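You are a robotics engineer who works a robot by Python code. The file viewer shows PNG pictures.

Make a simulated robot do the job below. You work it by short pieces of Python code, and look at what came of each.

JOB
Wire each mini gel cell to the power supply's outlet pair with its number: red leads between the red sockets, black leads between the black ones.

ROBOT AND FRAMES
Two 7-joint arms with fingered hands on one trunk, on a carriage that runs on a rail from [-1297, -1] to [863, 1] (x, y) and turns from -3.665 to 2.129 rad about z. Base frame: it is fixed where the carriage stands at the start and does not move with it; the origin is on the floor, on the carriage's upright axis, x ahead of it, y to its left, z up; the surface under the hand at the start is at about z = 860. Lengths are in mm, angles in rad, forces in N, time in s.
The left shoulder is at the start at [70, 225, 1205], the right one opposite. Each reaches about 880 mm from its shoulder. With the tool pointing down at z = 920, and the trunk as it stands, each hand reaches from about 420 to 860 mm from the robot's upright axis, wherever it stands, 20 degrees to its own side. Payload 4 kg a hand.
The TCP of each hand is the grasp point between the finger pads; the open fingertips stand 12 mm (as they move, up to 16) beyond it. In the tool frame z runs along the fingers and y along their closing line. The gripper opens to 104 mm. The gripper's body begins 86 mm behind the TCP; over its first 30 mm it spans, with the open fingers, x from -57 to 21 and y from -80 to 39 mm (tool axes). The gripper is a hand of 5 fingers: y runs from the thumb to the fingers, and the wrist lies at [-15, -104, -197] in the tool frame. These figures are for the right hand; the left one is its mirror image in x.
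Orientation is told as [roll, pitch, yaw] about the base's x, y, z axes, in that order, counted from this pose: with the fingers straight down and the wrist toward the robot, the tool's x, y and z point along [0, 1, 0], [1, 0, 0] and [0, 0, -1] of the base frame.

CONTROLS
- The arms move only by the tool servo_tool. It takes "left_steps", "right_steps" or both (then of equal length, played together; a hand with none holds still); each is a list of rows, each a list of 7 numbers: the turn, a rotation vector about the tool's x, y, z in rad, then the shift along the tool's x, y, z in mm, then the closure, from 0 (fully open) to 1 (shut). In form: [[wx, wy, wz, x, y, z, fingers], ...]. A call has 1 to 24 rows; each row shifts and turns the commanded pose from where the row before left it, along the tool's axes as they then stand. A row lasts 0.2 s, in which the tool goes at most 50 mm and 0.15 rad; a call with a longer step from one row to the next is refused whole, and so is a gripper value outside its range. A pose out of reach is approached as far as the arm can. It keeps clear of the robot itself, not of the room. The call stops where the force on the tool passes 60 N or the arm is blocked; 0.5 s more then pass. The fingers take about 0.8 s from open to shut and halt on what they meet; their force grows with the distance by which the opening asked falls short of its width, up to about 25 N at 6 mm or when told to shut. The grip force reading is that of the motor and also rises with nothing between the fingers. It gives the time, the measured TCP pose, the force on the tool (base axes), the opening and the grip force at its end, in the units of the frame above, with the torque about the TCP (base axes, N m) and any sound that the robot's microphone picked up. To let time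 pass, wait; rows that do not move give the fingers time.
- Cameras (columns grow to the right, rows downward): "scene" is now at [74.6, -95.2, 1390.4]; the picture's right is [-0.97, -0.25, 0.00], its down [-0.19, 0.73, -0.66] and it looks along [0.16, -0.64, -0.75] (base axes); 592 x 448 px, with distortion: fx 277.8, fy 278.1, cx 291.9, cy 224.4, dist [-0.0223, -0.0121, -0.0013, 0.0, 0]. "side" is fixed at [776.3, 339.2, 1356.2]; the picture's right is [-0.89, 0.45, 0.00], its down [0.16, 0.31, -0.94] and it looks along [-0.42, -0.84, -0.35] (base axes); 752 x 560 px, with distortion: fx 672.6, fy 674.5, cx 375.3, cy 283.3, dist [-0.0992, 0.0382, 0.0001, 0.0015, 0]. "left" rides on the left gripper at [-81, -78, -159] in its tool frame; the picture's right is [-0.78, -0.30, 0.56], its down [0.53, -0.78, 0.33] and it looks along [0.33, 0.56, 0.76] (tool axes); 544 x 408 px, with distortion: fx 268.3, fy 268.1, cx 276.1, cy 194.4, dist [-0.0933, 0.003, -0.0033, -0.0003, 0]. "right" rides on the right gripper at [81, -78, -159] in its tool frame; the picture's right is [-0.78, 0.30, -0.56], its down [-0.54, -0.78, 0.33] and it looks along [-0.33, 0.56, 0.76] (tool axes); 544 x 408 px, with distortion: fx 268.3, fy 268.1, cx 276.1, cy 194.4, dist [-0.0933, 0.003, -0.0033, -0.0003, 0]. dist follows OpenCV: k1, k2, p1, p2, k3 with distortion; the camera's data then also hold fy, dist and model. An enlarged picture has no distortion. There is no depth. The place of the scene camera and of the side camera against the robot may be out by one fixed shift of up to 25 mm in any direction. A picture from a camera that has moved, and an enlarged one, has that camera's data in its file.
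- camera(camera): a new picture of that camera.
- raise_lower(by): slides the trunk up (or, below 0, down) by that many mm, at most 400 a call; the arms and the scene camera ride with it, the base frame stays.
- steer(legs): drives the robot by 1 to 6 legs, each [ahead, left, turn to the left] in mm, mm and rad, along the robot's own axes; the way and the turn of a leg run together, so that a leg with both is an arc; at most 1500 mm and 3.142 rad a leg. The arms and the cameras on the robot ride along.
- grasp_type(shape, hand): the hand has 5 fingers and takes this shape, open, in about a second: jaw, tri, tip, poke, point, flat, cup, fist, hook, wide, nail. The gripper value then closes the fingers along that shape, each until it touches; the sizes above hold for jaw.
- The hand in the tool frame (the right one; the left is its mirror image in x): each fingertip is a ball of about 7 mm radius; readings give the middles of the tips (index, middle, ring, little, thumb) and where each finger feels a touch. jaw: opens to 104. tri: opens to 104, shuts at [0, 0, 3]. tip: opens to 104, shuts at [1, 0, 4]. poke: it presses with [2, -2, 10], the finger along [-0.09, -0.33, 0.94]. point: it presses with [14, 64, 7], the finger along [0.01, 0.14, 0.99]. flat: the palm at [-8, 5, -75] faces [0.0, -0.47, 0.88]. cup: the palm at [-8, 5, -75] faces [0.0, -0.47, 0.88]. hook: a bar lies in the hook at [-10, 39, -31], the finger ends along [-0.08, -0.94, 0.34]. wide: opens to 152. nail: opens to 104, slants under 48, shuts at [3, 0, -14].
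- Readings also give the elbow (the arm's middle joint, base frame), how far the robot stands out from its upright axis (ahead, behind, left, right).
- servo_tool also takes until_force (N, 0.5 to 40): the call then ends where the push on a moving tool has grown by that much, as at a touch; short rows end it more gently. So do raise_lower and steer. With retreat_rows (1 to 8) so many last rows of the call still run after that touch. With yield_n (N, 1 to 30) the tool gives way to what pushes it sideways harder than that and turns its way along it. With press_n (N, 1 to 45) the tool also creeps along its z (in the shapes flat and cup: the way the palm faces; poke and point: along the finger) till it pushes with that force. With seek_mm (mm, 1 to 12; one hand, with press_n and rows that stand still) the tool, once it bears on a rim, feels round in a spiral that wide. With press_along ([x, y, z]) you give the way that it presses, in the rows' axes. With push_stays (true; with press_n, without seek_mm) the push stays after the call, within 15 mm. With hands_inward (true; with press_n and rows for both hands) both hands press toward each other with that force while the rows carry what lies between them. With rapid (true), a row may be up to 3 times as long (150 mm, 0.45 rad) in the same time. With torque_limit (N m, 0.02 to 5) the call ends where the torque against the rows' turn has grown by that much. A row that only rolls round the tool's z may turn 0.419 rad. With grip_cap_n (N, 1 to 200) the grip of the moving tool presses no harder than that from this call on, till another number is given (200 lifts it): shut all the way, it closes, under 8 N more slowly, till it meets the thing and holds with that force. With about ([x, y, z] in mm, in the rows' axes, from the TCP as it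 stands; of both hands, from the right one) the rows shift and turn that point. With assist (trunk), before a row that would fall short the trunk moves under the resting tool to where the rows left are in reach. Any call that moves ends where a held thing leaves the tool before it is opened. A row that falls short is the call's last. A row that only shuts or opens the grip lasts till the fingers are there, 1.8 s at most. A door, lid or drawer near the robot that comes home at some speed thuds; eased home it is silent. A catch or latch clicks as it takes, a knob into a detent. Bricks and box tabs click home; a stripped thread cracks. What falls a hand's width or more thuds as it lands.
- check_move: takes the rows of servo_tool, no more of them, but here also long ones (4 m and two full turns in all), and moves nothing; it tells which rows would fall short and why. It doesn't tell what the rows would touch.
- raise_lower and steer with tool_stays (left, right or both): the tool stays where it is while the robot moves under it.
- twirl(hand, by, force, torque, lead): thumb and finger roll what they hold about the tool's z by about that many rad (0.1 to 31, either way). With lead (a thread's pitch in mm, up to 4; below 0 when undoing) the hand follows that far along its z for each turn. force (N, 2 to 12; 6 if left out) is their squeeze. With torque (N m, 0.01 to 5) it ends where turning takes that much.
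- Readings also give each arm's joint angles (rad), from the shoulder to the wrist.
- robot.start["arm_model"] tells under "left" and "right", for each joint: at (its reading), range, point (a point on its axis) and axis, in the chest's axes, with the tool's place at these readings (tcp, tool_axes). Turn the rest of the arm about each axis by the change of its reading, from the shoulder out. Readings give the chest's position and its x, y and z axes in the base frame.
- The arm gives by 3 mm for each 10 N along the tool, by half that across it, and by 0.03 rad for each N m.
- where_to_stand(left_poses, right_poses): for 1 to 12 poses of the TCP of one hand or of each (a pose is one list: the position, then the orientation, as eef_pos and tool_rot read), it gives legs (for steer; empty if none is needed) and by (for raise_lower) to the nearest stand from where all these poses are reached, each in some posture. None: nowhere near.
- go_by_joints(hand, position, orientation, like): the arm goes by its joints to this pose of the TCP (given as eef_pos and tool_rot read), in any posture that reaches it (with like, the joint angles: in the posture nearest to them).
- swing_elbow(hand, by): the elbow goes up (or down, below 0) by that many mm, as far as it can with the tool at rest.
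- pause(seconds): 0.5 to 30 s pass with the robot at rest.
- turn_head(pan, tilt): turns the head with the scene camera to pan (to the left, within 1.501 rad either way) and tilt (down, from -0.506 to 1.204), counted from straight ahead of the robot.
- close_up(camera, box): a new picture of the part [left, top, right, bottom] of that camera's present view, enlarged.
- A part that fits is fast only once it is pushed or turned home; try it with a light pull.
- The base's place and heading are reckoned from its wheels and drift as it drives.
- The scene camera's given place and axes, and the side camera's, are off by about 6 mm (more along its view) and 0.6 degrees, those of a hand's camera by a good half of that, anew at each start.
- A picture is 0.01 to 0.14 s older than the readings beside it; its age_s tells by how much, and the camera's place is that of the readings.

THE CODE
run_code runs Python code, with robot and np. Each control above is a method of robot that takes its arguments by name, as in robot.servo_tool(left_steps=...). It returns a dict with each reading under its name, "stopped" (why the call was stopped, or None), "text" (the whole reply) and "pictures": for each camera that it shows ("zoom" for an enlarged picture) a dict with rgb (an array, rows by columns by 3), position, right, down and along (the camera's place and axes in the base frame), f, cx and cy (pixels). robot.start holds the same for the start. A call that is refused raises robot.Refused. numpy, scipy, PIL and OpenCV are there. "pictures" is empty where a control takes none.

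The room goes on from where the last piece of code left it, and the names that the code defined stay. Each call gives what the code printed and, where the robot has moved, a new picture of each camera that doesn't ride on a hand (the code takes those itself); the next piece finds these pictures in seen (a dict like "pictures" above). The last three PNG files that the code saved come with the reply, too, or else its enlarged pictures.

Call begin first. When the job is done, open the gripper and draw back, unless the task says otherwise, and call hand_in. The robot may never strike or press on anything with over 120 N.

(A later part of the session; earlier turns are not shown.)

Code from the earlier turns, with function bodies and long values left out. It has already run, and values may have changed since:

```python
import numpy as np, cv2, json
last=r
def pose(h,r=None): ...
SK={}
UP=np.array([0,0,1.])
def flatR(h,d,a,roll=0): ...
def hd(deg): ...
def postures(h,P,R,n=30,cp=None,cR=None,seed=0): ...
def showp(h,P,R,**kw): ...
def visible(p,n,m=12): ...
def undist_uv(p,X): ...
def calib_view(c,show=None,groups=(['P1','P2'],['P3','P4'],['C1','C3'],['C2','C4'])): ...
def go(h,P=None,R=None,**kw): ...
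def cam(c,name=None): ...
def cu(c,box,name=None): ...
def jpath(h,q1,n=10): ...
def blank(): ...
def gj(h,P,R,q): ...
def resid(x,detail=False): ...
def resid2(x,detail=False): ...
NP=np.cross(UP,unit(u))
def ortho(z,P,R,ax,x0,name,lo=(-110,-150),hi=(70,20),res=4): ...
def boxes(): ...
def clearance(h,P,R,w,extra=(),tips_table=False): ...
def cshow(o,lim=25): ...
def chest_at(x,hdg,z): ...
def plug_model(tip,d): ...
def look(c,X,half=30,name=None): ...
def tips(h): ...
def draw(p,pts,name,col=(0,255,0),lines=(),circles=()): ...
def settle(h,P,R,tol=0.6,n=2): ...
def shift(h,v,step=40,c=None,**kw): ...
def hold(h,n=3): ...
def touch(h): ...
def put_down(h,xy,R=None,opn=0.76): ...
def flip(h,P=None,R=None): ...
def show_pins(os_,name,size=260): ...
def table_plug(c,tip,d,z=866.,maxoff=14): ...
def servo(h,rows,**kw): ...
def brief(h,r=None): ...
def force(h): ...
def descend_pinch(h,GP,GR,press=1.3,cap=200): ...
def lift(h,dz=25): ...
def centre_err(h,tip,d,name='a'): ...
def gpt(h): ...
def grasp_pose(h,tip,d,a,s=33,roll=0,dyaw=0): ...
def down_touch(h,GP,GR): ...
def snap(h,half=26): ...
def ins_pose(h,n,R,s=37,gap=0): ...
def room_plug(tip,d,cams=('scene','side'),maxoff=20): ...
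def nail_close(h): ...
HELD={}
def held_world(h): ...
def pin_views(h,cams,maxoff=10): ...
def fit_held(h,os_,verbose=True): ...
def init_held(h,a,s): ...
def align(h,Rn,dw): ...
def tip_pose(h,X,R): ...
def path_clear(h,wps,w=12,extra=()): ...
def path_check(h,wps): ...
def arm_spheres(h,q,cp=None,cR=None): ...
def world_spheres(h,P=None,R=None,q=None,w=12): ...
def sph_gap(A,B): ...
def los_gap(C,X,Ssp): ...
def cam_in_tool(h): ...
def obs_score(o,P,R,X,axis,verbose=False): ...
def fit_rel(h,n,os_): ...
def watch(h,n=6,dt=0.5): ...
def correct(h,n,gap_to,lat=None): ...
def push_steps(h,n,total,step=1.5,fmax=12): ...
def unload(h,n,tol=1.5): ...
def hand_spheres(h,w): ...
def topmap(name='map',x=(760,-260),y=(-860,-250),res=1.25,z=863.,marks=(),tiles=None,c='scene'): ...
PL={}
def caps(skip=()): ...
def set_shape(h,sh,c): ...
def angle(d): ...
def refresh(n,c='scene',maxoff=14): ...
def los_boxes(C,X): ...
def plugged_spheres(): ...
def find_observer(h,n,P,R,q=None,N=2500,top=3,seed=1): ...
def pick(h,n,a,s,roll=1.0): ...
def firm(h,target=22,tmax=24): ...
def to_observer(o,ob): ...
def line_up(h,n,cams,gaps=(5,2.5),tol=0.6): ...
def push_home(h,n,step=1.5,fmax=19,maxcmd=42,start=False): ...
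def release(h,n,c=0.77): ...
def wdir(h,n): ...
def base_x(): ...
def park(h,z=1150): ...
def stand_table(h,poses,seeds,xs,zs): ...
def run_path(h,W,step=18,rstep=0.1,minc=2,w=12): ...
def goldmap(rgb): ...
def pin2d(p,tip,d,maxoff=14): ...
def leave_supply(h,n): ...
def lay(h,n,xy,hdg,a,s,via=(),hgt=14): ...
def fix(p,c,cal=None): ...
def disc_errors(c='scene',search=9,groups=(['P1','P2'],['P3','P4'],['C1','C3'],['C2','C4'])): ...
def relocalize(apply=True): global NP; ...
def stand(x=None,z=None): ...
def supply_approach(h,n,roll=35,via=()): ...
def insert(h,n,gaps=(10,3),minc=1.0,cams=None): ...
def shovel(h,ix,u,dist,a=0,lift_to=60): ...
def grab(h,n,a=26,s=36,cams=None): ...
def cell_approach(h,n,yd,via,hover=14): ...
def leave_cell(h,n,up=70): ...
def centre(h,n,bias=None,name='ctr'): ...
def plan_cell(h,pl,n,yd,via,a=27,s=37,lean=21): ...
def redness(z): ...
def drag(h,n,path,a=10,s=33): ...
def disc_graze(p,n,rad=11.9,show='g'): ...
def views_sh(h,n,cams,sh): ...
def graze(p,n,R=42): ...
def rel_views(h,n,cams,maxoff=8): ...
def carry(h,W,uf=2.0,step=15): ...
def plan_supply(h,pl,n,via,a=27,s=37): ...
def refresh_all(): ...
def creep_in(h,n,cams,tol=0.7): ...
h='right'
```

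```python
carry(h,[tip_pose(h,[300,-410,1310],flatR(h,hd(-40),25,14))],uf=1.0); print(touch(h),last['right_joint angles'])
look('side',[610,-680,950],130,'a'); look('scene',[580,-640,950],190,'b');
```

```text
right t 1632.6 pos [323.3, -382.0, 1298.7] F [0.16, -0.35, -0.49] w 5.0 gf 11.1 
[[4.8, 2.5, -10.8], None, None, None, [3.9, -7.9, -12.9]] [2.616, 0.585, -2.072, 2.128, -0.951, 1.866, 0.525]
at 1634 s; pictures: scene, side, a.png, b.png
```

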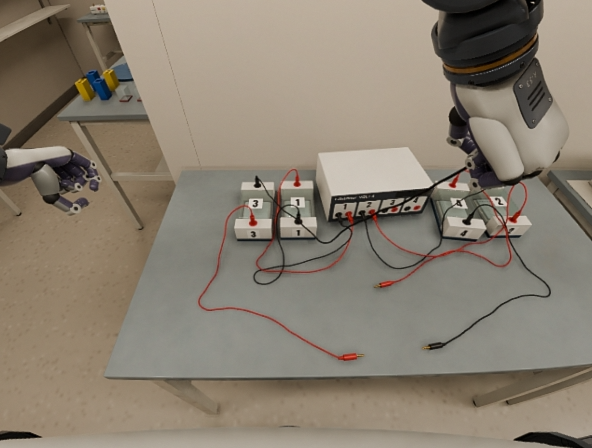

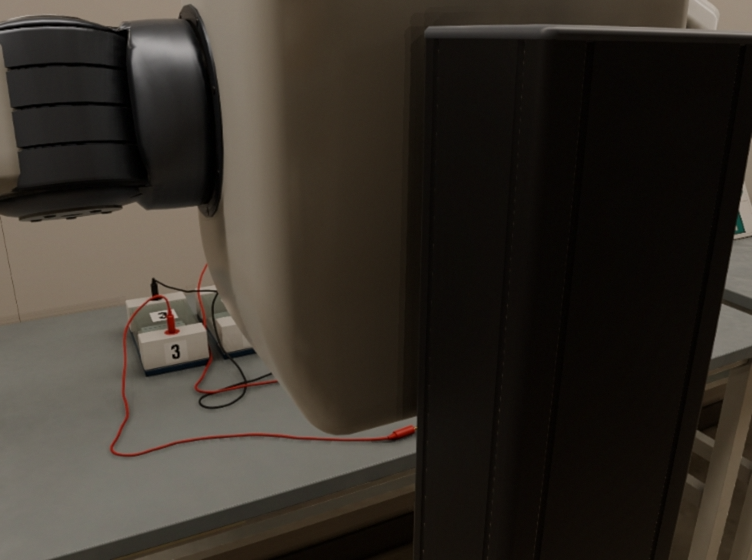

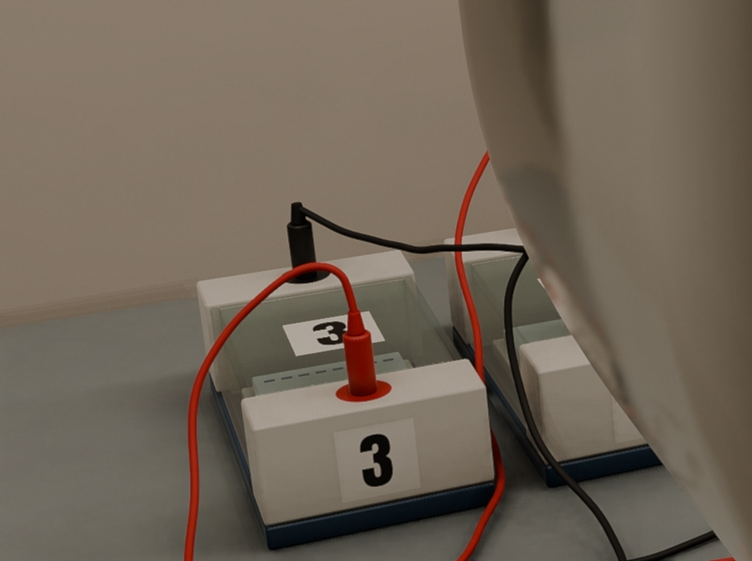

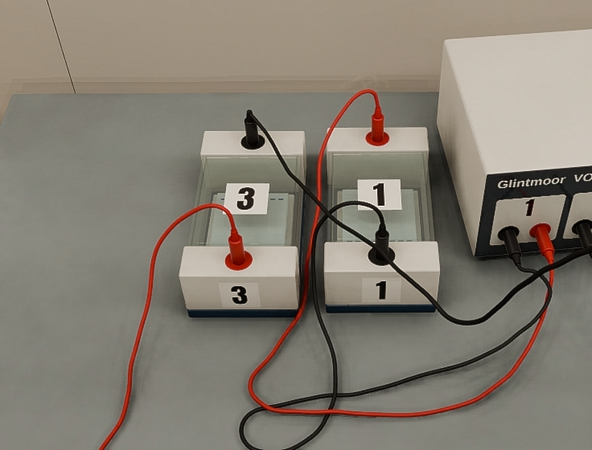

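```python
fit_held(h,pin_views(h,[h,'scene']))
Rs=align(h,flatR(h,-NP,24,35),-NP)
run_path(h,[tip_pose(h,[275,-450,1170],flatR(h,hd(-38),25,18)),tip_pose(h,[235,-510,1030],flatR(h,hd(-22),25,28)),tip_pose(h,SK['P3k']+NP*100+UP*50,Rs),tip_pose(h,SK['P3k']+NP*60+UP*22,Rs),tip_pose(h,SK['P3k']+NP*20,Rs)],step=13,rstep=0.07)
OB=find_observer(h,'P3k',*tip_pose(h,SK['P3k']+NP*3,Rs),N=12000,top=5)
fit_rel(h,'P3k',rel_views(h,'P3k',[h,'scene'])); look('scene',[400,-620,900],220,'b');
```

```text
no pin in scene None
  held: tip [40.1  0.8  2.5] sd [0.9 1.7 3.5] lean 20.8 side 2.5 s 41.0 axis at grip [  1.8  -1.  -12. ]
   res [('right', [0.0, 0.0, 0.0])]
  path {'P2rc': 19.5, 'table': 19.9} every row is in reach
right t 1646.1 pos [248.4, -634.8, 888.8] F [0.4, 0.2, -0.6] w 4.4 gf 11.3 
  q [1.485, 0.775, -2.115, 1.374, -1.794, 0.738, -0.724] elbow [87.0, -319.8, 1273.6] [[2.8, 3.9, -11.8], None, None, None, [3.5, -7.4, -11.9]]
  obs [ 312.9 -483.5  965.1] [-1.52, 0.04, -2.22] {'los': 12.1, 'az': 67.2, 'el': 25.9, 'dist': 325.6, 'clear': 40.2, 'gap': 62.4, 'margin': 0.3}
  obs [ 436.3 -523.4  947.3] [-1.08, 0.03, -1.6] {'los': 12.2, 'az': 67.8, 'el': 28.4, 'dist': 420.2, 'clear': 51.1, 'gap': 180.6, 'margin': 0.8}
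  obs [ 405.8 -459.6  944.1] [-1.15, 0.12, -2.16] {'los': 12.4, 'az': 67.5, 'el': 27.0, 'dist': 402.1, 'clear': 49.7, 'gap': 153.0, 'margin': 0.7}
  obs [ 440.  -435.7  953.9] [-1.23, 0.33, -1.71] {'los': 11.6, 'az': 69.2, 'el': 29.8, 'dist': 457.4, 'clear': 53.6, 'gap': 210.6, 'margin': 0.7}
  obs [ 452.3 -510.6  969.7] [-1.03, -0.22, -1.77] {'los': 11.6, 'az': 69.2, 'el': 29.8, 'dist': 457.4, 'clear': 72.2, 'gap': 192.0, 'margin': 0.8}
   right disc (array([-0.1, -0. , -0.8]), np.float64(10.15), np.float64(1.0)) pin (np.float64(18.3), np.float64(3.9))
   scene disc (array([0.1, 0. , 0.3]), np.float64(10.06), np.float64(1.0)) pin (np.float64(7.1), np.float64(4.8))
  gap 20.3 lateral [-1.  -0.1 -2.4] sd [0.1 0.3 0.3] tilt 4.9 [-0.   0.2 -4.9] res [('right', [0.1, -0.4, 0.0]), ('scene', [-0.0, 0.4, -3.3])]
at 1646 s; pictures: scene, side, rel.png, b.png
```

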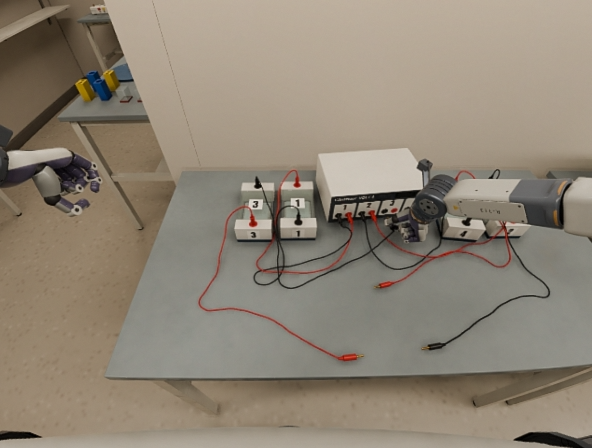

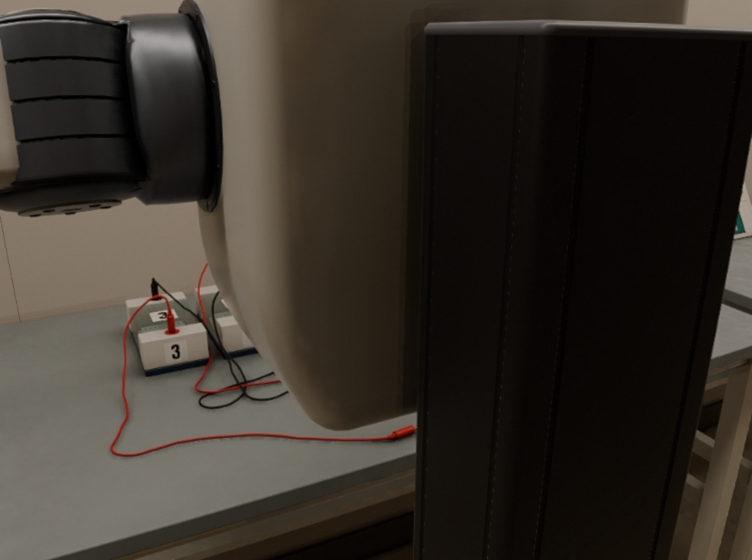

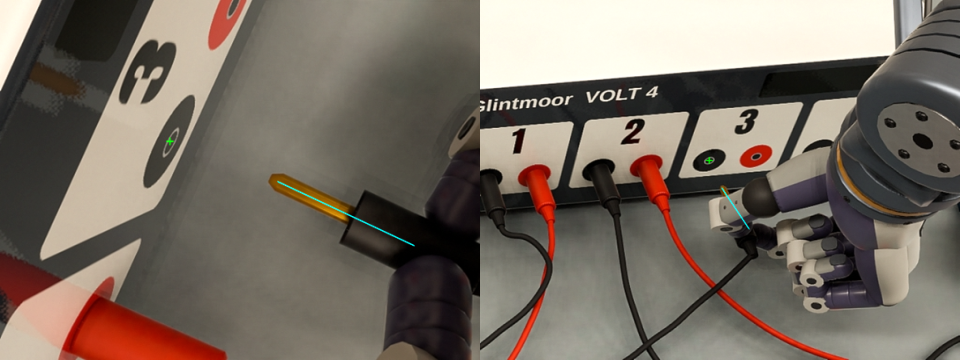

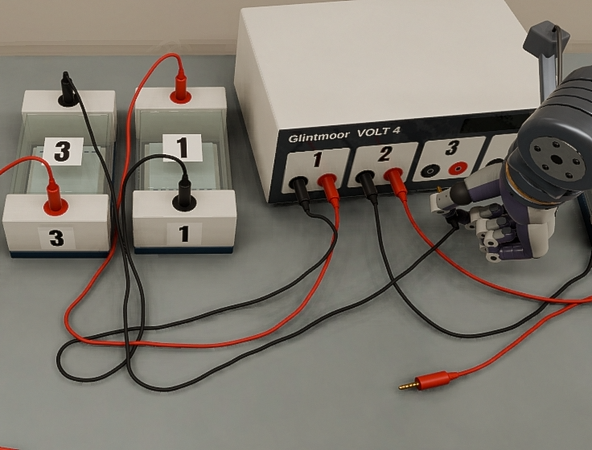

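```python
to_observer('left',OB[3]); fit_rel(h,'P3k',rel_views(h,'P3k',[h,'left']))
```

```text
obs path {} every row is in reach
  gap to other arm 214
   right disc (array([-0.2, -0. , -0.6]), np.float64(10.12), np.float64(1.0)) pin (np.float64(19.1), np.float64(4.0))
   left disc (array([-3.1, -0.3, -1.5]), np.float64(10.12), np.float64(1.0)) pin (np.float64(17.0), np.float64(3.9))
  gap 21.5 lateral [2.4 0.3 2.2] sd [0.1 0.3 0.2] tilt 7.5 [5.3 1.1 5.2] res [('right', [-0.0, -0.1, -0.1]), ('left', [0.0, 0.1, 0.4])]
at 1651 s; pictures: scene, side, rel.png
```

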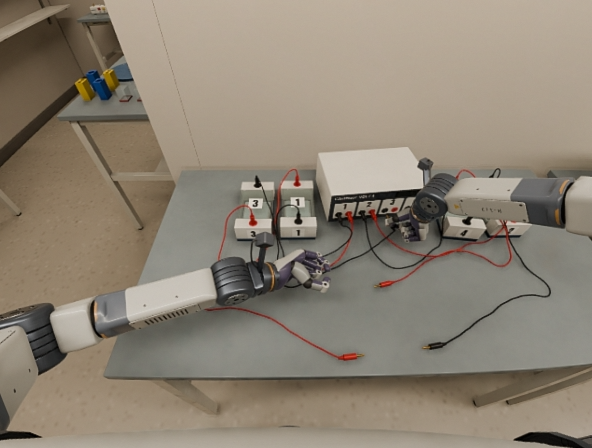

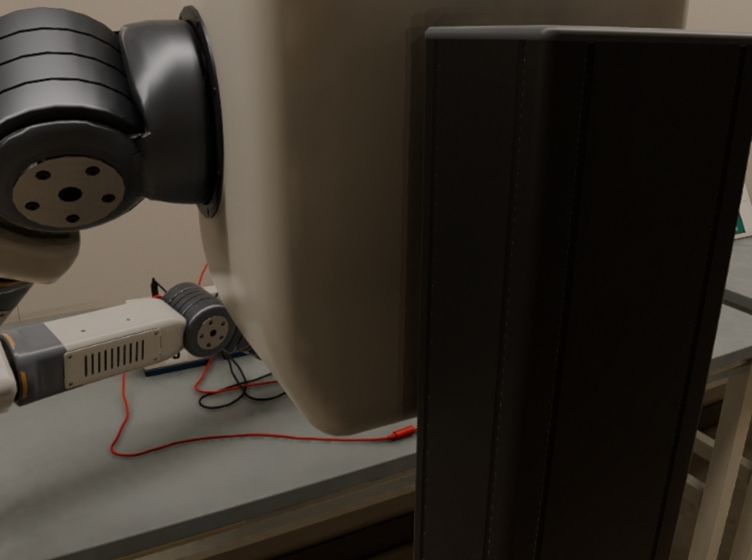

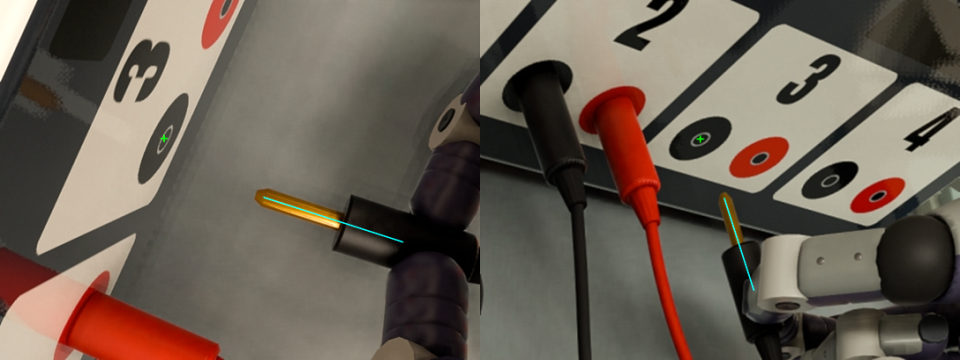

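```python
print(HELD[h],touch(h))
sn,why=insert(h,'P3k',gaps=(9,3),cams=[h,'left'])
look('left',SK['P3k']+NP*15,45,'b'); look(h,SK['P3k']+NP*15,40,'c');
```

```text
(array([37.4, -4.6,  1. ]), array([ 0.9, -0.1,  0.3])) [[3.9, 3.3, -12.8], None, None, None, [3.3, -7.3, -12.7]]
   right disc (array([-0.9,  0.2, -0.2]), -1, np.float64(1.0)) pin (np.float64(18.7), np.float64(4.0))
   left disc (array([-3.1, -0.4, -1.4]), np.float64(10.14), np.float64(1.0)) pin (np.float64(14.8), np.float64(4.2))
  gap 8.9 lateral [ 0.3  0.  -0.6] sd [0.1 0.3 0.2] tilt 0.7 [-0.1 -0.   0.7] res [('right', [-0.0, 0.0, -0.0]), ('left', [0.0, -0.0, 0.1])]
   right disc (array([-0. , -0.3,  0. ]), -1, np.float64(0.92)) pin (np.float64(18.5), np.float64(4.0))
   left disc (array([-3.3, -0.4, -1.4]), np.float64(10.15), np.float64(0.97)) pin (np.float64(14.6), np.float64(3.8))
  gap 3.3 lateral [-0.3 -0.   0.4] sd [0.1 0.3 0.2] tilt 1.4 [-1.1 -0.1  0.9] res [('right', [0.0, -0.2, 0.0]), ('left', [-0.0, 0.2, 0.1])]
  at full depth {'PS': 9.9}
  depth:push/side -1.8:-0.2/0.4 -0.7:0.2/0.2 1.6:0.7/0.8 2.1:0.6/1.4 3.2:0.8/0.9 5.9:2.0/1.2 5.9:2.8/2.8 6.9:3.0/2.6 9.0:3.2/2.0 11.2:2.8/2.2 11.5:3.7/1.5 11.9:5.1/1.0 13.3:5.9/1.2 14.1:7.5/1.7 14.4:9.5/2.0 15.2:10.9/1.8 17.6:7.9/0.4['snap'] 19.4:8.6/0.7
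  end: home snapped True gf 24.9 F [-0.6  8.6  0.5]
at 1671 s; pictures: scene, side, rel.png, b.png, c.png
```

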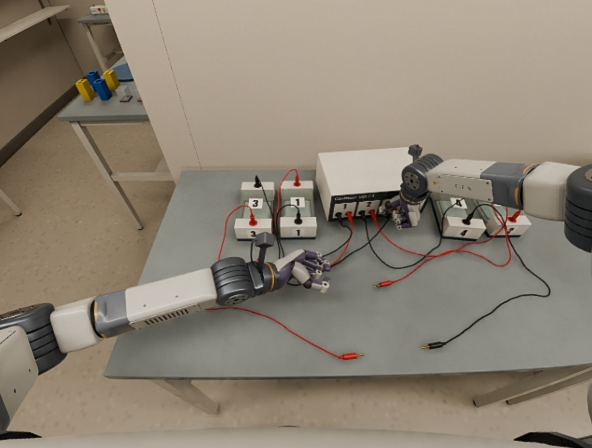

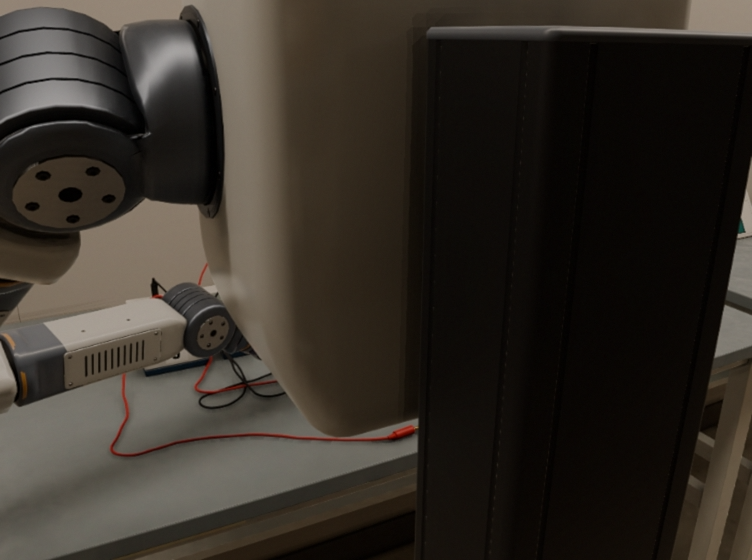

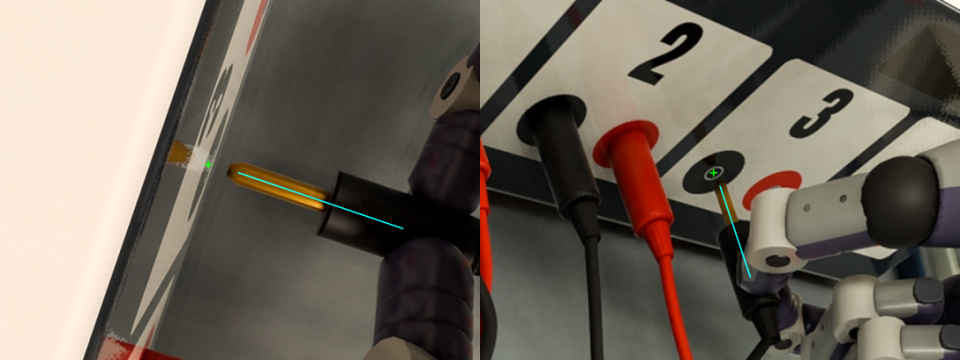

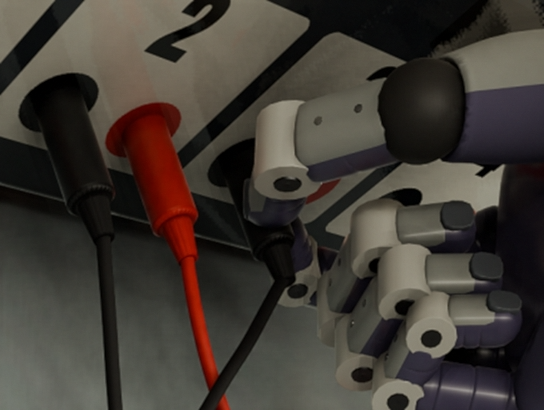

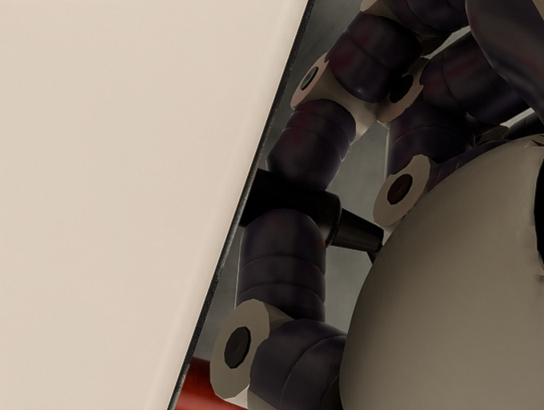

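```python
leave_supply(h,'P3k'); look('left',SK['P3k']+NP*15,45,'b')
park('left')
go(h,[250,-520,1080],flatR(h,hd(0),25,20),quiet=True)
refresh_all()
G4=grasp_pose(h,*PL['L4b'],27,37,1)
W=[(np.array([380,-420,1050.]),flatR(h,hd(-45),25,8)),(G4[0]+UP*120,G4[1]),(G4[0]+UP*70,G4[1]),G4]
print(path_check(h,W),path_clear(h,W,23))
topmap(x=(800,-260),y=(-850,-250),res=1.3,marks=[(n,PL[n][0]) for n in PL],tiles=(3,2))
```

```text
right t 1676.4 pos [253.8, -673.5, 890.7] F [-0.51, -1.67, -0.26] w 4.1 gf 24.9 
right t 1678.5 pos [255.1, -671.1, 890.7] F [-0.25, -0.16, 0.06] w 24.3 gf 0.0 
   None
right t 1683.6 pos [219.7, -652.3, 941.1] F [0.15, 0.03, -0.18] w 24.3 gf 0.1 
  OFF by 3.4 mm 0.006 rad
  parked left [1.196, 1.571, -1.11, 2.082, 1.539, -0.929, 0.656]
   L4b scene [ 374.7 -299.1  866. ] -84 L 16.0
   R1b scene [ 322.3 -460.2  866. ] 102 L 17.8
   R4b scene [ 246.9 -310.2  866. ] 98 L 18.9
every row is in reach {'table': 2.2}
at 1691 s; pictures: scene, side, b.png, map.png
```

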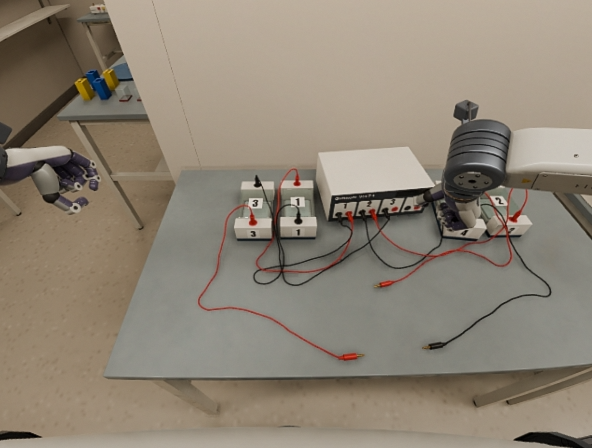

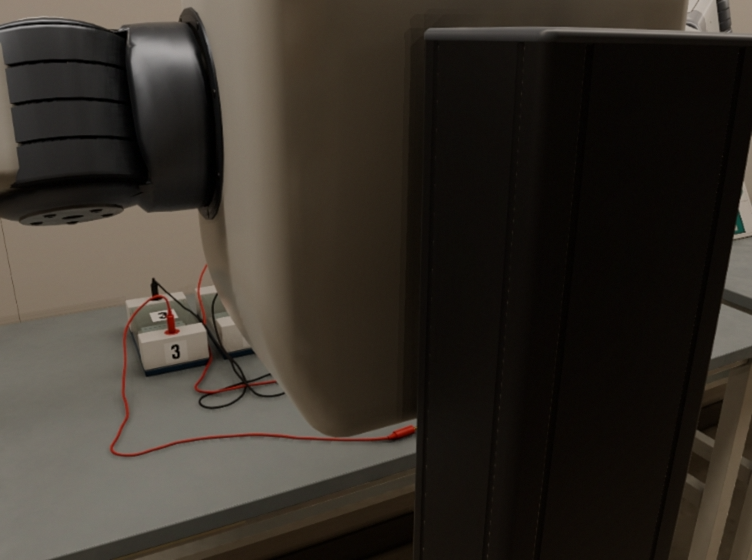

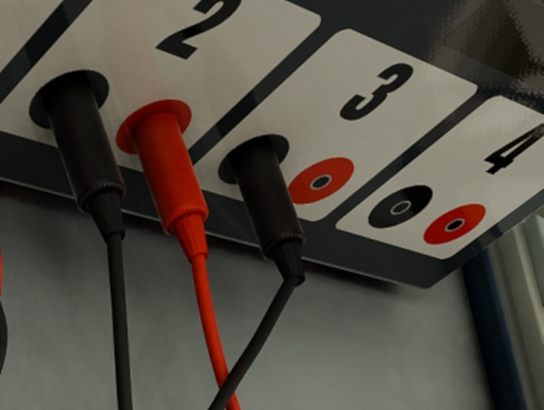

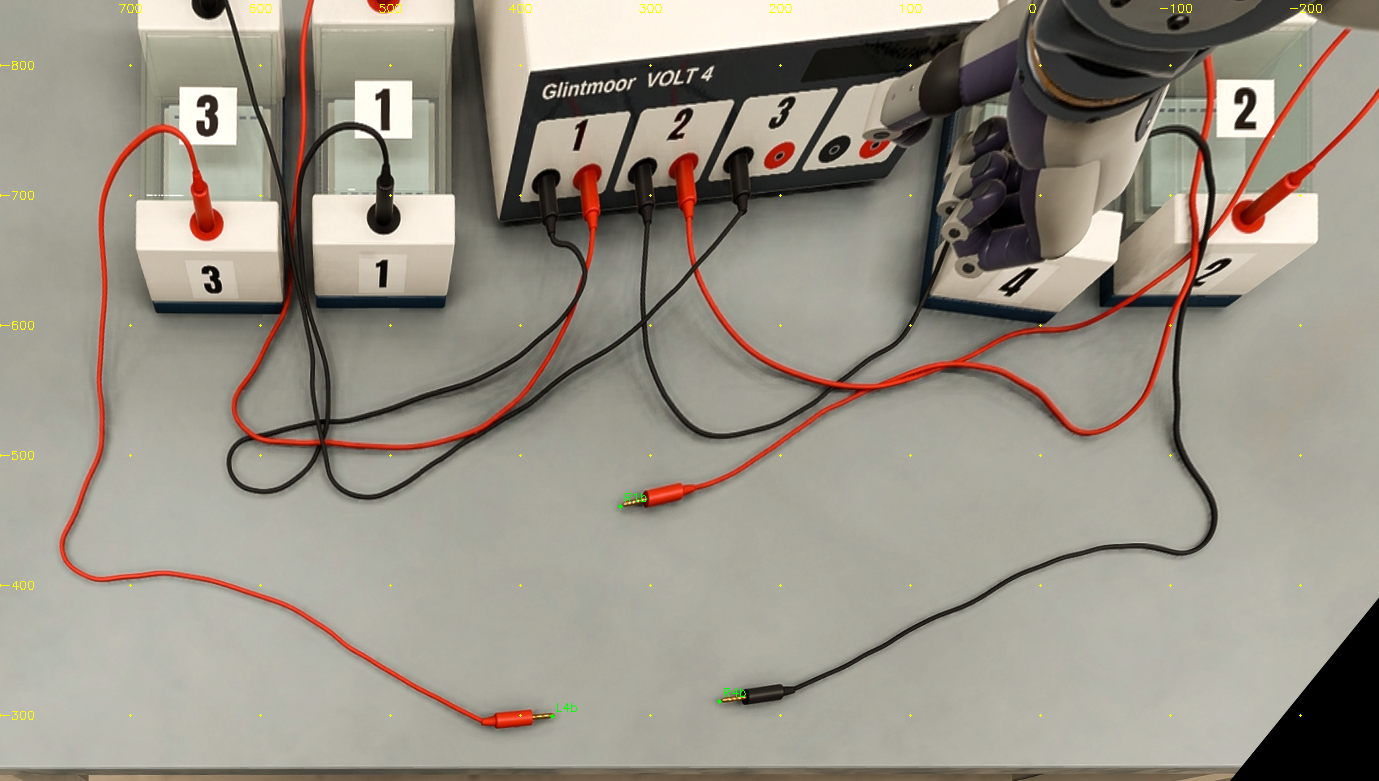

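```python
run_path(h,W[:3],step=30,rstep=0.12,w=23)
refresh('L4b',h,maxoff=20)
VIA=[([360,-340,980],-80,0),([250,-430,1030],-55,12),([200,-530,1000],-25,28)]
assert plan_supply(h,'L4b','P3r',VIA)
grab(h,'L4b',27,36,cams=[h,'scene'])
```

```text
path {} every row is in reach
right t 1695.6 pos [405.4, -294.8, 922.2] F [-0.4, 1.0, 0.3] w 24.3 gf 0.0 
  q [1.491, 0.237, -2.159, 1.838, -1.196, 1.489, 1.538] elbow [250.1, -398.8, 1269.6] None
   L4b right [ 376.3 -299.9  866. ] -85 L 17.7
every row is in reach {'table': 2.2, 'P3k': 5.1, 'P3kc': 8.1, 'PS': 8.7} pick {'table': 2.2}
  clear {'table': 2.2}
right t 1702.9 pos [408.1, -296.7, 854.8] F [0.1, -0.35, 0.26] w 23.3 gf 0.0 
  touch None [array([ 410.9, -277. ,  868.1]), array([ 413.5, -314.5,  869.2])]
  hand cam: tip [ 375.7 -298.2  866. ] s 36.6, plug off toward index 0.4, yaw 0.4
right t 1705.5 pos [408.5, -295.8, 854.0] F [-0.19, -0.94, 3.44] w 5.9 gf 5.0 
   [[2.7, 3.5, -12.6], None, None, None, [2.6, -7.3, -13.3]]
right t 1706.8 pos [408.4, -296.8, 861.2] F [0.02, 0.14, 0.21] w 5.6 gf 4.6 
   [[3.0, 2.7, -12.6], None, None, None, [1.8, -8.5, -12.6]]
right t 1709.3 pos [407.6, -295.7, 880.7] F [0.5, 0.0, -0.6] w 2.3 gf 11.6 
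  held: tip [ 34.4 -10.    1.6] sd [0.3 0.3 0.8] lean 21.0 side -11.9 s 36.5 axis at grip [  1.   -2.5 -11.2]
   res [('right', [-0.0, -0.1, 0.0]), ('scene', [0.0, 1.9, -0.4])]
at 1709 s; pictures: scene, side, ctr.png
```

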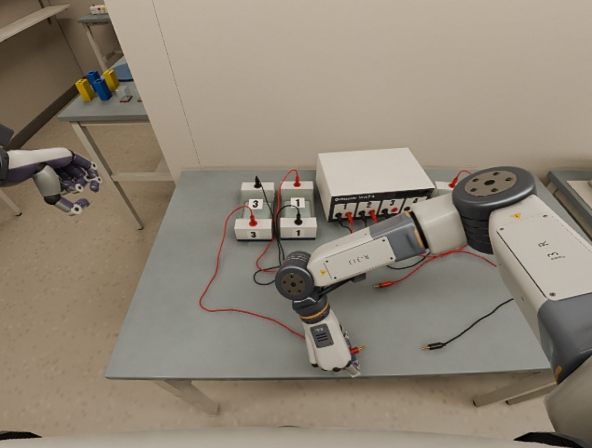

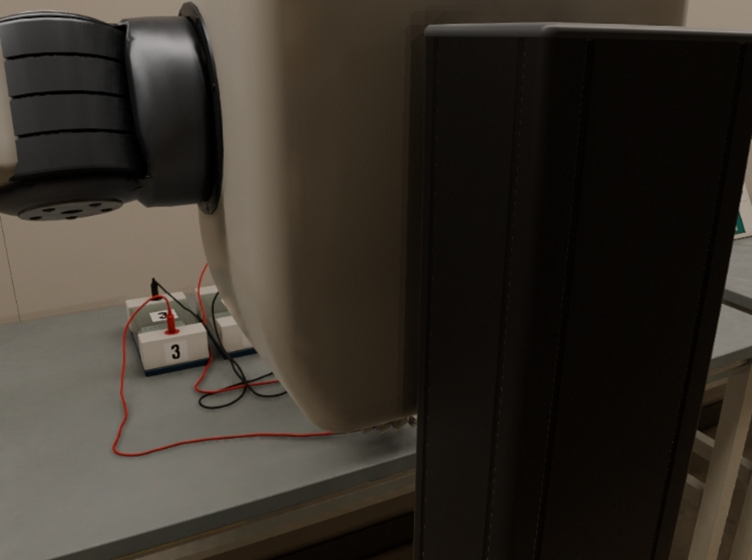

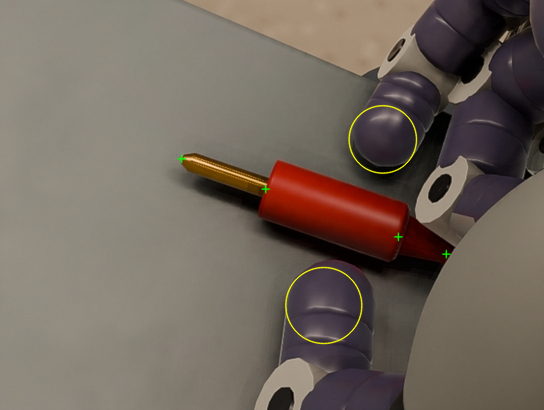

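```python
shift(h,[-20,-70,5],step=12); hold(h,3); brief(h); print(touch(h))
fit_held(h,pin_views(h,[h,'scene']))
t,d=held_world(h); look(h,t-d*25,35,'a'); look('scene',t-d*25,60,'b');
```

```text
right t 1711.8 pos [387.9, -365.8, 887.1] F [-0.21, -0.33, 0.04] w 2.6 gf 11.7 
[[7.4, 2.2, -10.9], None, None, None, [5.2, -9.4, -11.4]]
  held: tip [39.  -3.7 -3.9] sd [0.3 0.3 0.6] lean 14.7 side -2.6 s 37.9 axis at grip [  2.4  -2.  -13.5]
   res [('right', [0.0, -0.1, 0.0]), ('scene', [-0.0, 1.8, -0.0])]
at 1712 s; pictures: scene, side, a.png, b.png
```

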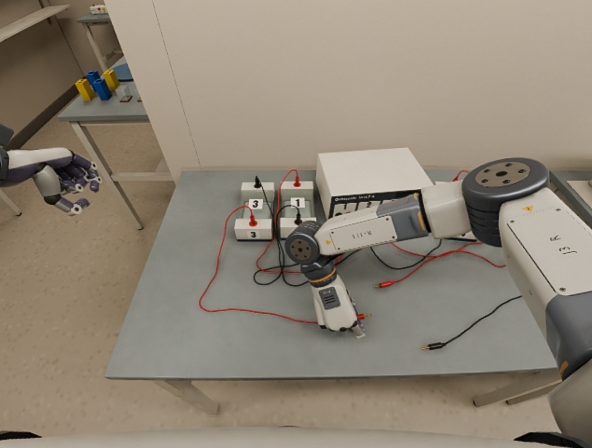

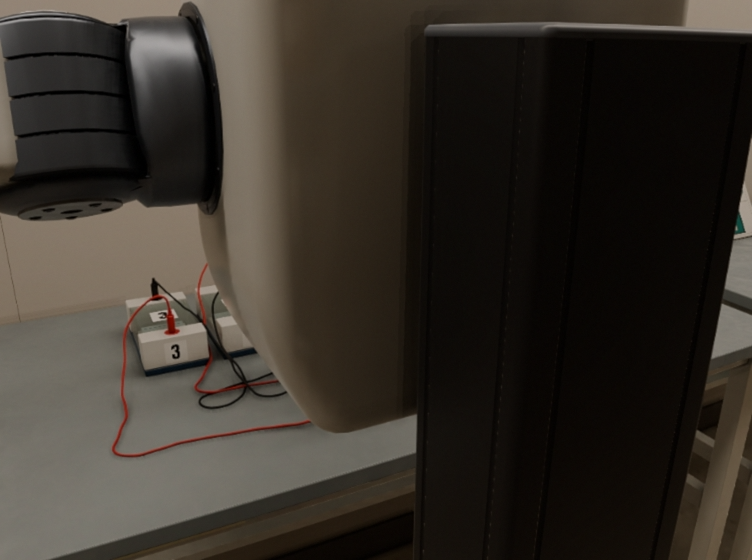

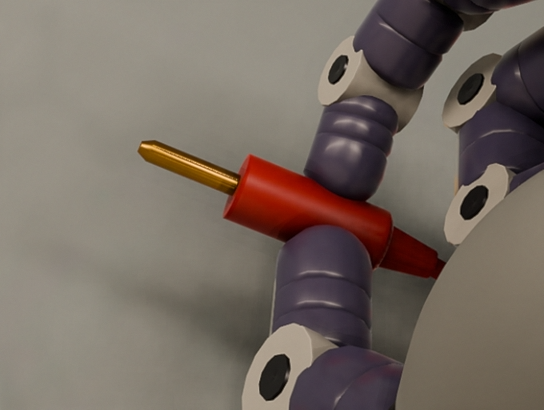

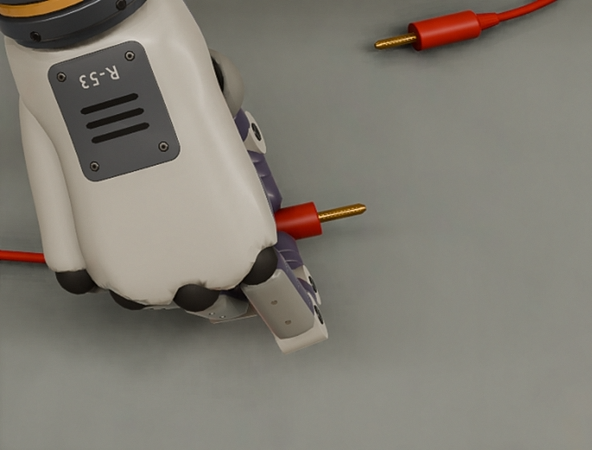

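```python
Rs=align(h,flatR(h,-NP,24,35),-NP)
c=cshow(clearance(h,*tip_pose(h,SK['P3r']-NP*20,Rs),22),15); print(c); assert min(c.values())>2
t,d=held_world(h)
run_path(h,[tip_pose(h,[320,-390,960],flatR(h,hd(-75),22,0)),tip_pose(h,[240,-440,1000],flatR(h,hd(-55),22,12))],step=13,rstep=0.07)
fit_held(h,pin_views(h,[h,'scene']))
Rs=align(h,flatR(h,-NP,24,35),-NP)
run_path(h,[tip_pose(h,[195,-530,990],flatR(h,hd(-25),22,28)),tip_pose(h,SK['P3r']+NP*95+UP*45,Rs),tip_pose(h,SK['P3r']+NP*60+UP*22,Rs),tip_pose(h,SK['P3r']+NP*22,Rs)],step=13,rstep=0.07)
OB=find_observer(h,'P3r',*tip_pose(h,SK['P3r']+NP*3,Rs),N=12000,top=5)
fit_rel(h,'P3r',rel_views(h,'P3r',[h,'scene'])); look('scene',[400,-620,900],220,'b');
```

```text
{'P3k': 6.7, 'PS': 9.5, 'P3kc': 10.5}
  path {} every row is in reach
right t 1715.6 pos [267.2, -419.3, 979.9] F [-0.9, 1.0, 0.4] w 2.6 gf 11.2 
  q [1.681, 0.707, -2.136, 2.028, -1.66, 1.634, 0.867] elbow [107.1, -336.1, 1325.8] [[6.3, 2.2, -10.9], None, None, None, [5.4, -9.2, -10.7]]
   no pin in scene None
  held: tip [39.1 -4.8 -3.3] sd [0.9 1.7 3.5] lean 14.3 side -1.8 s 38.1 axis at grip [  2.2  -3.6 -12.8]
   res [('right', [-0.0, 0.0, 0.0])]
  path {'P3kc': 11.8, 'table': 18.0, 'P3k': 28.9} every row is in reach
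right t 1722.8 pos [218.4, -634.4, 887.7] F [0.0, 0.0, -0.3] w 2.3 gf 12.8 
  q [1.47, 0.766, -2.056, 1.244, -1.607, 0.874, -0.965] elbow [90.7, -322.6, 1267.7] [[4.2, 1.7, -11.8], None, None, None, [3.3, -7.9, -11.5]]
  obs [ 406.6 -526.8  947.3] [-1.08, 0.03, -1.6] {'los': 8.3, 'az': 68.4, 'el': 28.4, 'dist': 420.2, 'clear': 51.9, 'gap': 183.5, 'margin': 0.7}
  obs [ 404.7 -467.   949.7] [-1.12, 0.23, -1.92] {'los': 9.1, 'az': 67.9, 'el': 26.6, 'dist': 427.7, 'clear': 56.0, 'gap': 192.9, 'margin': 0.8}
  obs [ 397.6 -472.1  955.3] [-1.03, -0.02, -2.21] {'los': 9.1, 'az': 67.9, 'el': 26.6, 'dist': 427.7, 'clear': 67.1, 'gap': 169.2, 'margin': 0.7}
  obs [ 338.8 -479.3  943.3] [-1.18, -0.09, -2.04] {'los': 6.7, 'az': 69.4, 'el': 31.9, 'dist': 392.8, 'clear': 50.3, 'gap': 127.8, 'margin': 0.6}
  obs [ 395.8 -425.7  990.8] [-1.55, 0.4, -1.8] {'los': 8.7, 'az': 71.8, 'el': 28.5, 'dist': 471.7, 'clear': 71.5, 'gap': 198.7, 'margin': 0.7}
   right disc (array([-0.6,  0.5, -0.2]), -1, np.float64(1.0)) pin (np.float64(17.5), np.float64(3.8))
   scene disc (array([-0.1, -0. ,  0.2]), np.float64(9.99), np.float64(1.0)) pin None
  gap 23.2 lateral [1.6 0.2 1. ] sd [0.5 0.4 3. ] tilt 0.3 [0.  0.  0.3] res [('right', [-0.0, 0.0, -0.0])]
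at 1723 s; pictures: scene, side, rel.png, b.png
```

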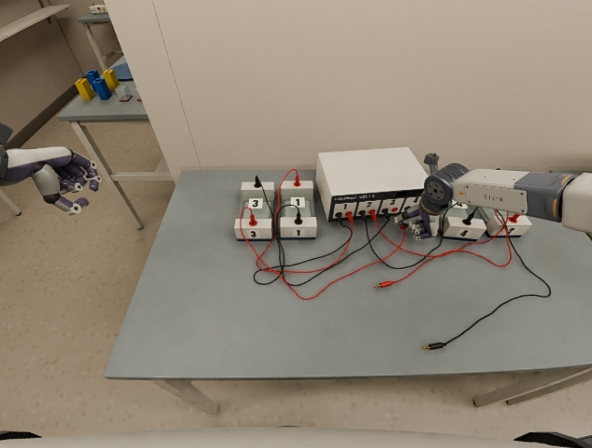

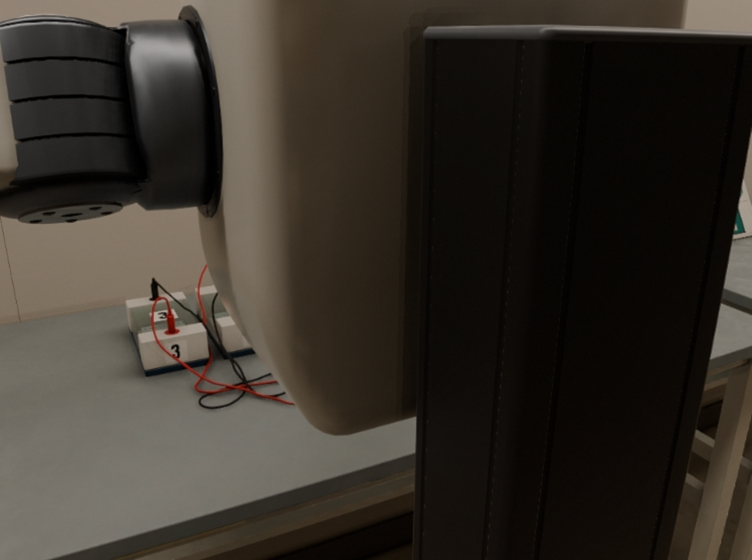

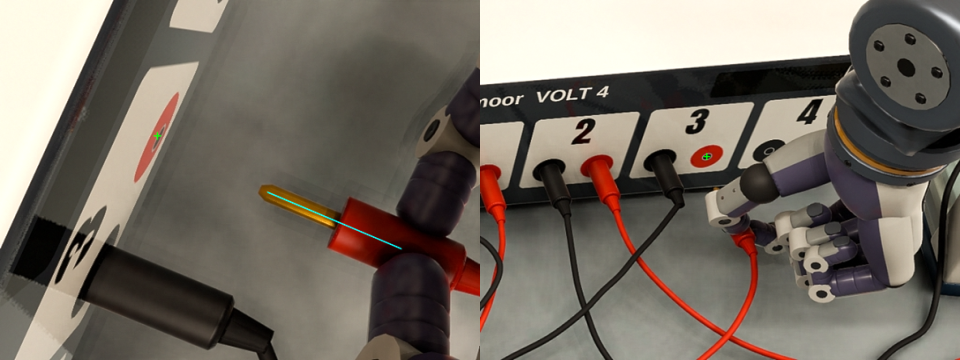

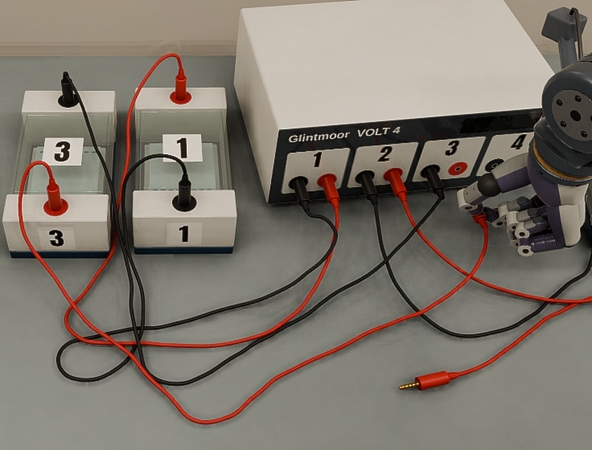

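```python
to_observer('left',OB[1]); fit_rel(h,'P3r',rel_views(h,'P3r',[h,'left'])); print(HELD[h])
Rs=align(h,pose(h)[1],-NP); print(cshow(clearance(h,*tip_pose(h,SK['P3r']-NP*20,Rs),22),25))
```

```text
obs path {} every row is in reach
  gap to other arm 196
   right disc (array([-0.2, -0.2, -0. ]), -1, np.float64(1.0)) pin (np.float64(17.7), np.float64(3.8))
   left disc (array([-0.9, -0.1, -1.2]), np.float64(10.03), np.float64(0.92)) pin (np.float64(15.5), np.float64(3.9))
  gap 23.5 lateral [ 1.7  0.2 -2.9] sd [0.1 0.3 0.2] tilt 2.4 [ 0.4  0.1 -2.4] res [('right', [0.0, -0.3, 0.0]), ('left', [-0.0, 0.4, -0.1])]
(array([37.3, -4.3,  0.7]), array([ 1. , -0. ,  0.3]))
{'PS': 10.3, 'P3k': 10.3, 'P3kc': 14.0, 'table': 17.4}
at 1728 s; pictures: scene, side, rel.png
```

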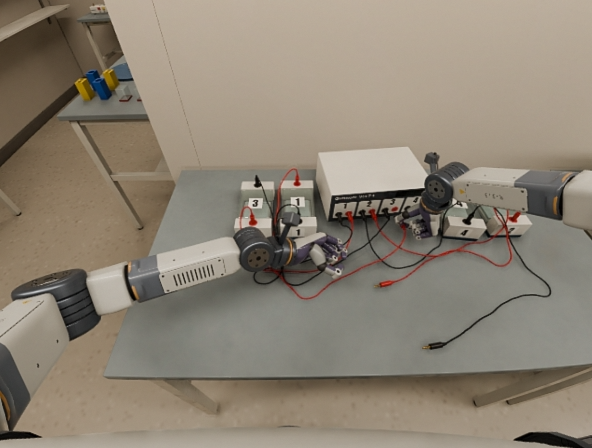

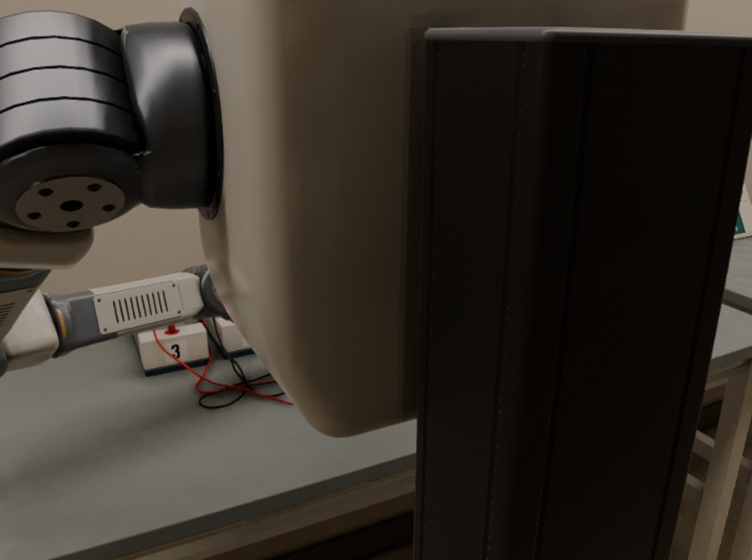

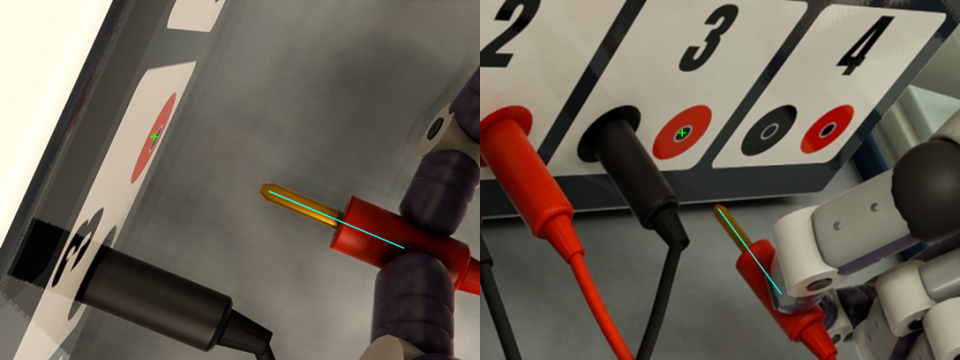

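```python
sn,why=insert(h,'P3r',gaps=(10,3),cams=[h,'left'])
look('left',SK['P3r']+NP*15,45,'b'); look(h,SK['P3r']+NP*15,40,'c');
```

```text
right disc (array([-1. ,  0.1, -0.2]), -1, np.float64(1.0)) pin (np.float64(18.1), np.float64(4.0))
   left disc (array([-0.8, -0.1, -1.2]), np.float64(10.02), np.float64(0.99)) pin (np.float64(15.2), np.float64(4.1))
  gap 10.6 lateral [ 0.2  0.  -0.6] sd [0.1 0.3 0.2] tilt 0.9 [ 0.4  0.1 -0.7] res [('right', [0.0, -0.2, 0.0]), ('left', [-0.0, 0.2, -0.0])]
   right disc (array([0.2, 0.8, 0. ]), -1, np.float64(0.83)) pin (np.float64(17.9), np.float64(3.9))
   left disc (array([-1.1, -0.1, -1.3]), np.float64(10.06), np.float64(0.9)) pin (np.float64(12.8), np.float64(4.1))
  gap 3.5 lateral [ 0.1  0.  -0.4] sd [0.1 0.3 0.2] tilt 0.4 [ 0.1  0.  -0.4] res [('right', [-0.1, 0.8, 0.0]), ('left', [0.0, -1.0, -0.1])]
  at full depth {'P3k': 9.6, 'PS': 9.8}
  depth:push/side -2.7:-0.1/0.4 -1.9:-0.0/0.2 0.1:-0.1/0.1 2.1:0.7/0.6 3.4:0.4/0.7 3.7:1.8/0.4 4.2:2.5/0.1 6.6:3.5/0.2 8.2:2.5/0.7 9.1:2.9/0.6 10.5:2.9/1.1 11.0:5.4/1.3 12.5:5.9/1.0 14.0:7.5/1.0 13.5:10.2/2.0 13.4:10.2/1.2 14.4:12.1/1.3 17.7:8.0/0.9['snap'] 19.3:9.5/0.4
  end: home snapped True gf 24.5 F [-0.7  9.5 -0.1]
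at 1748 s; pictures: scene, side, rel.png, b.png, c.png
```

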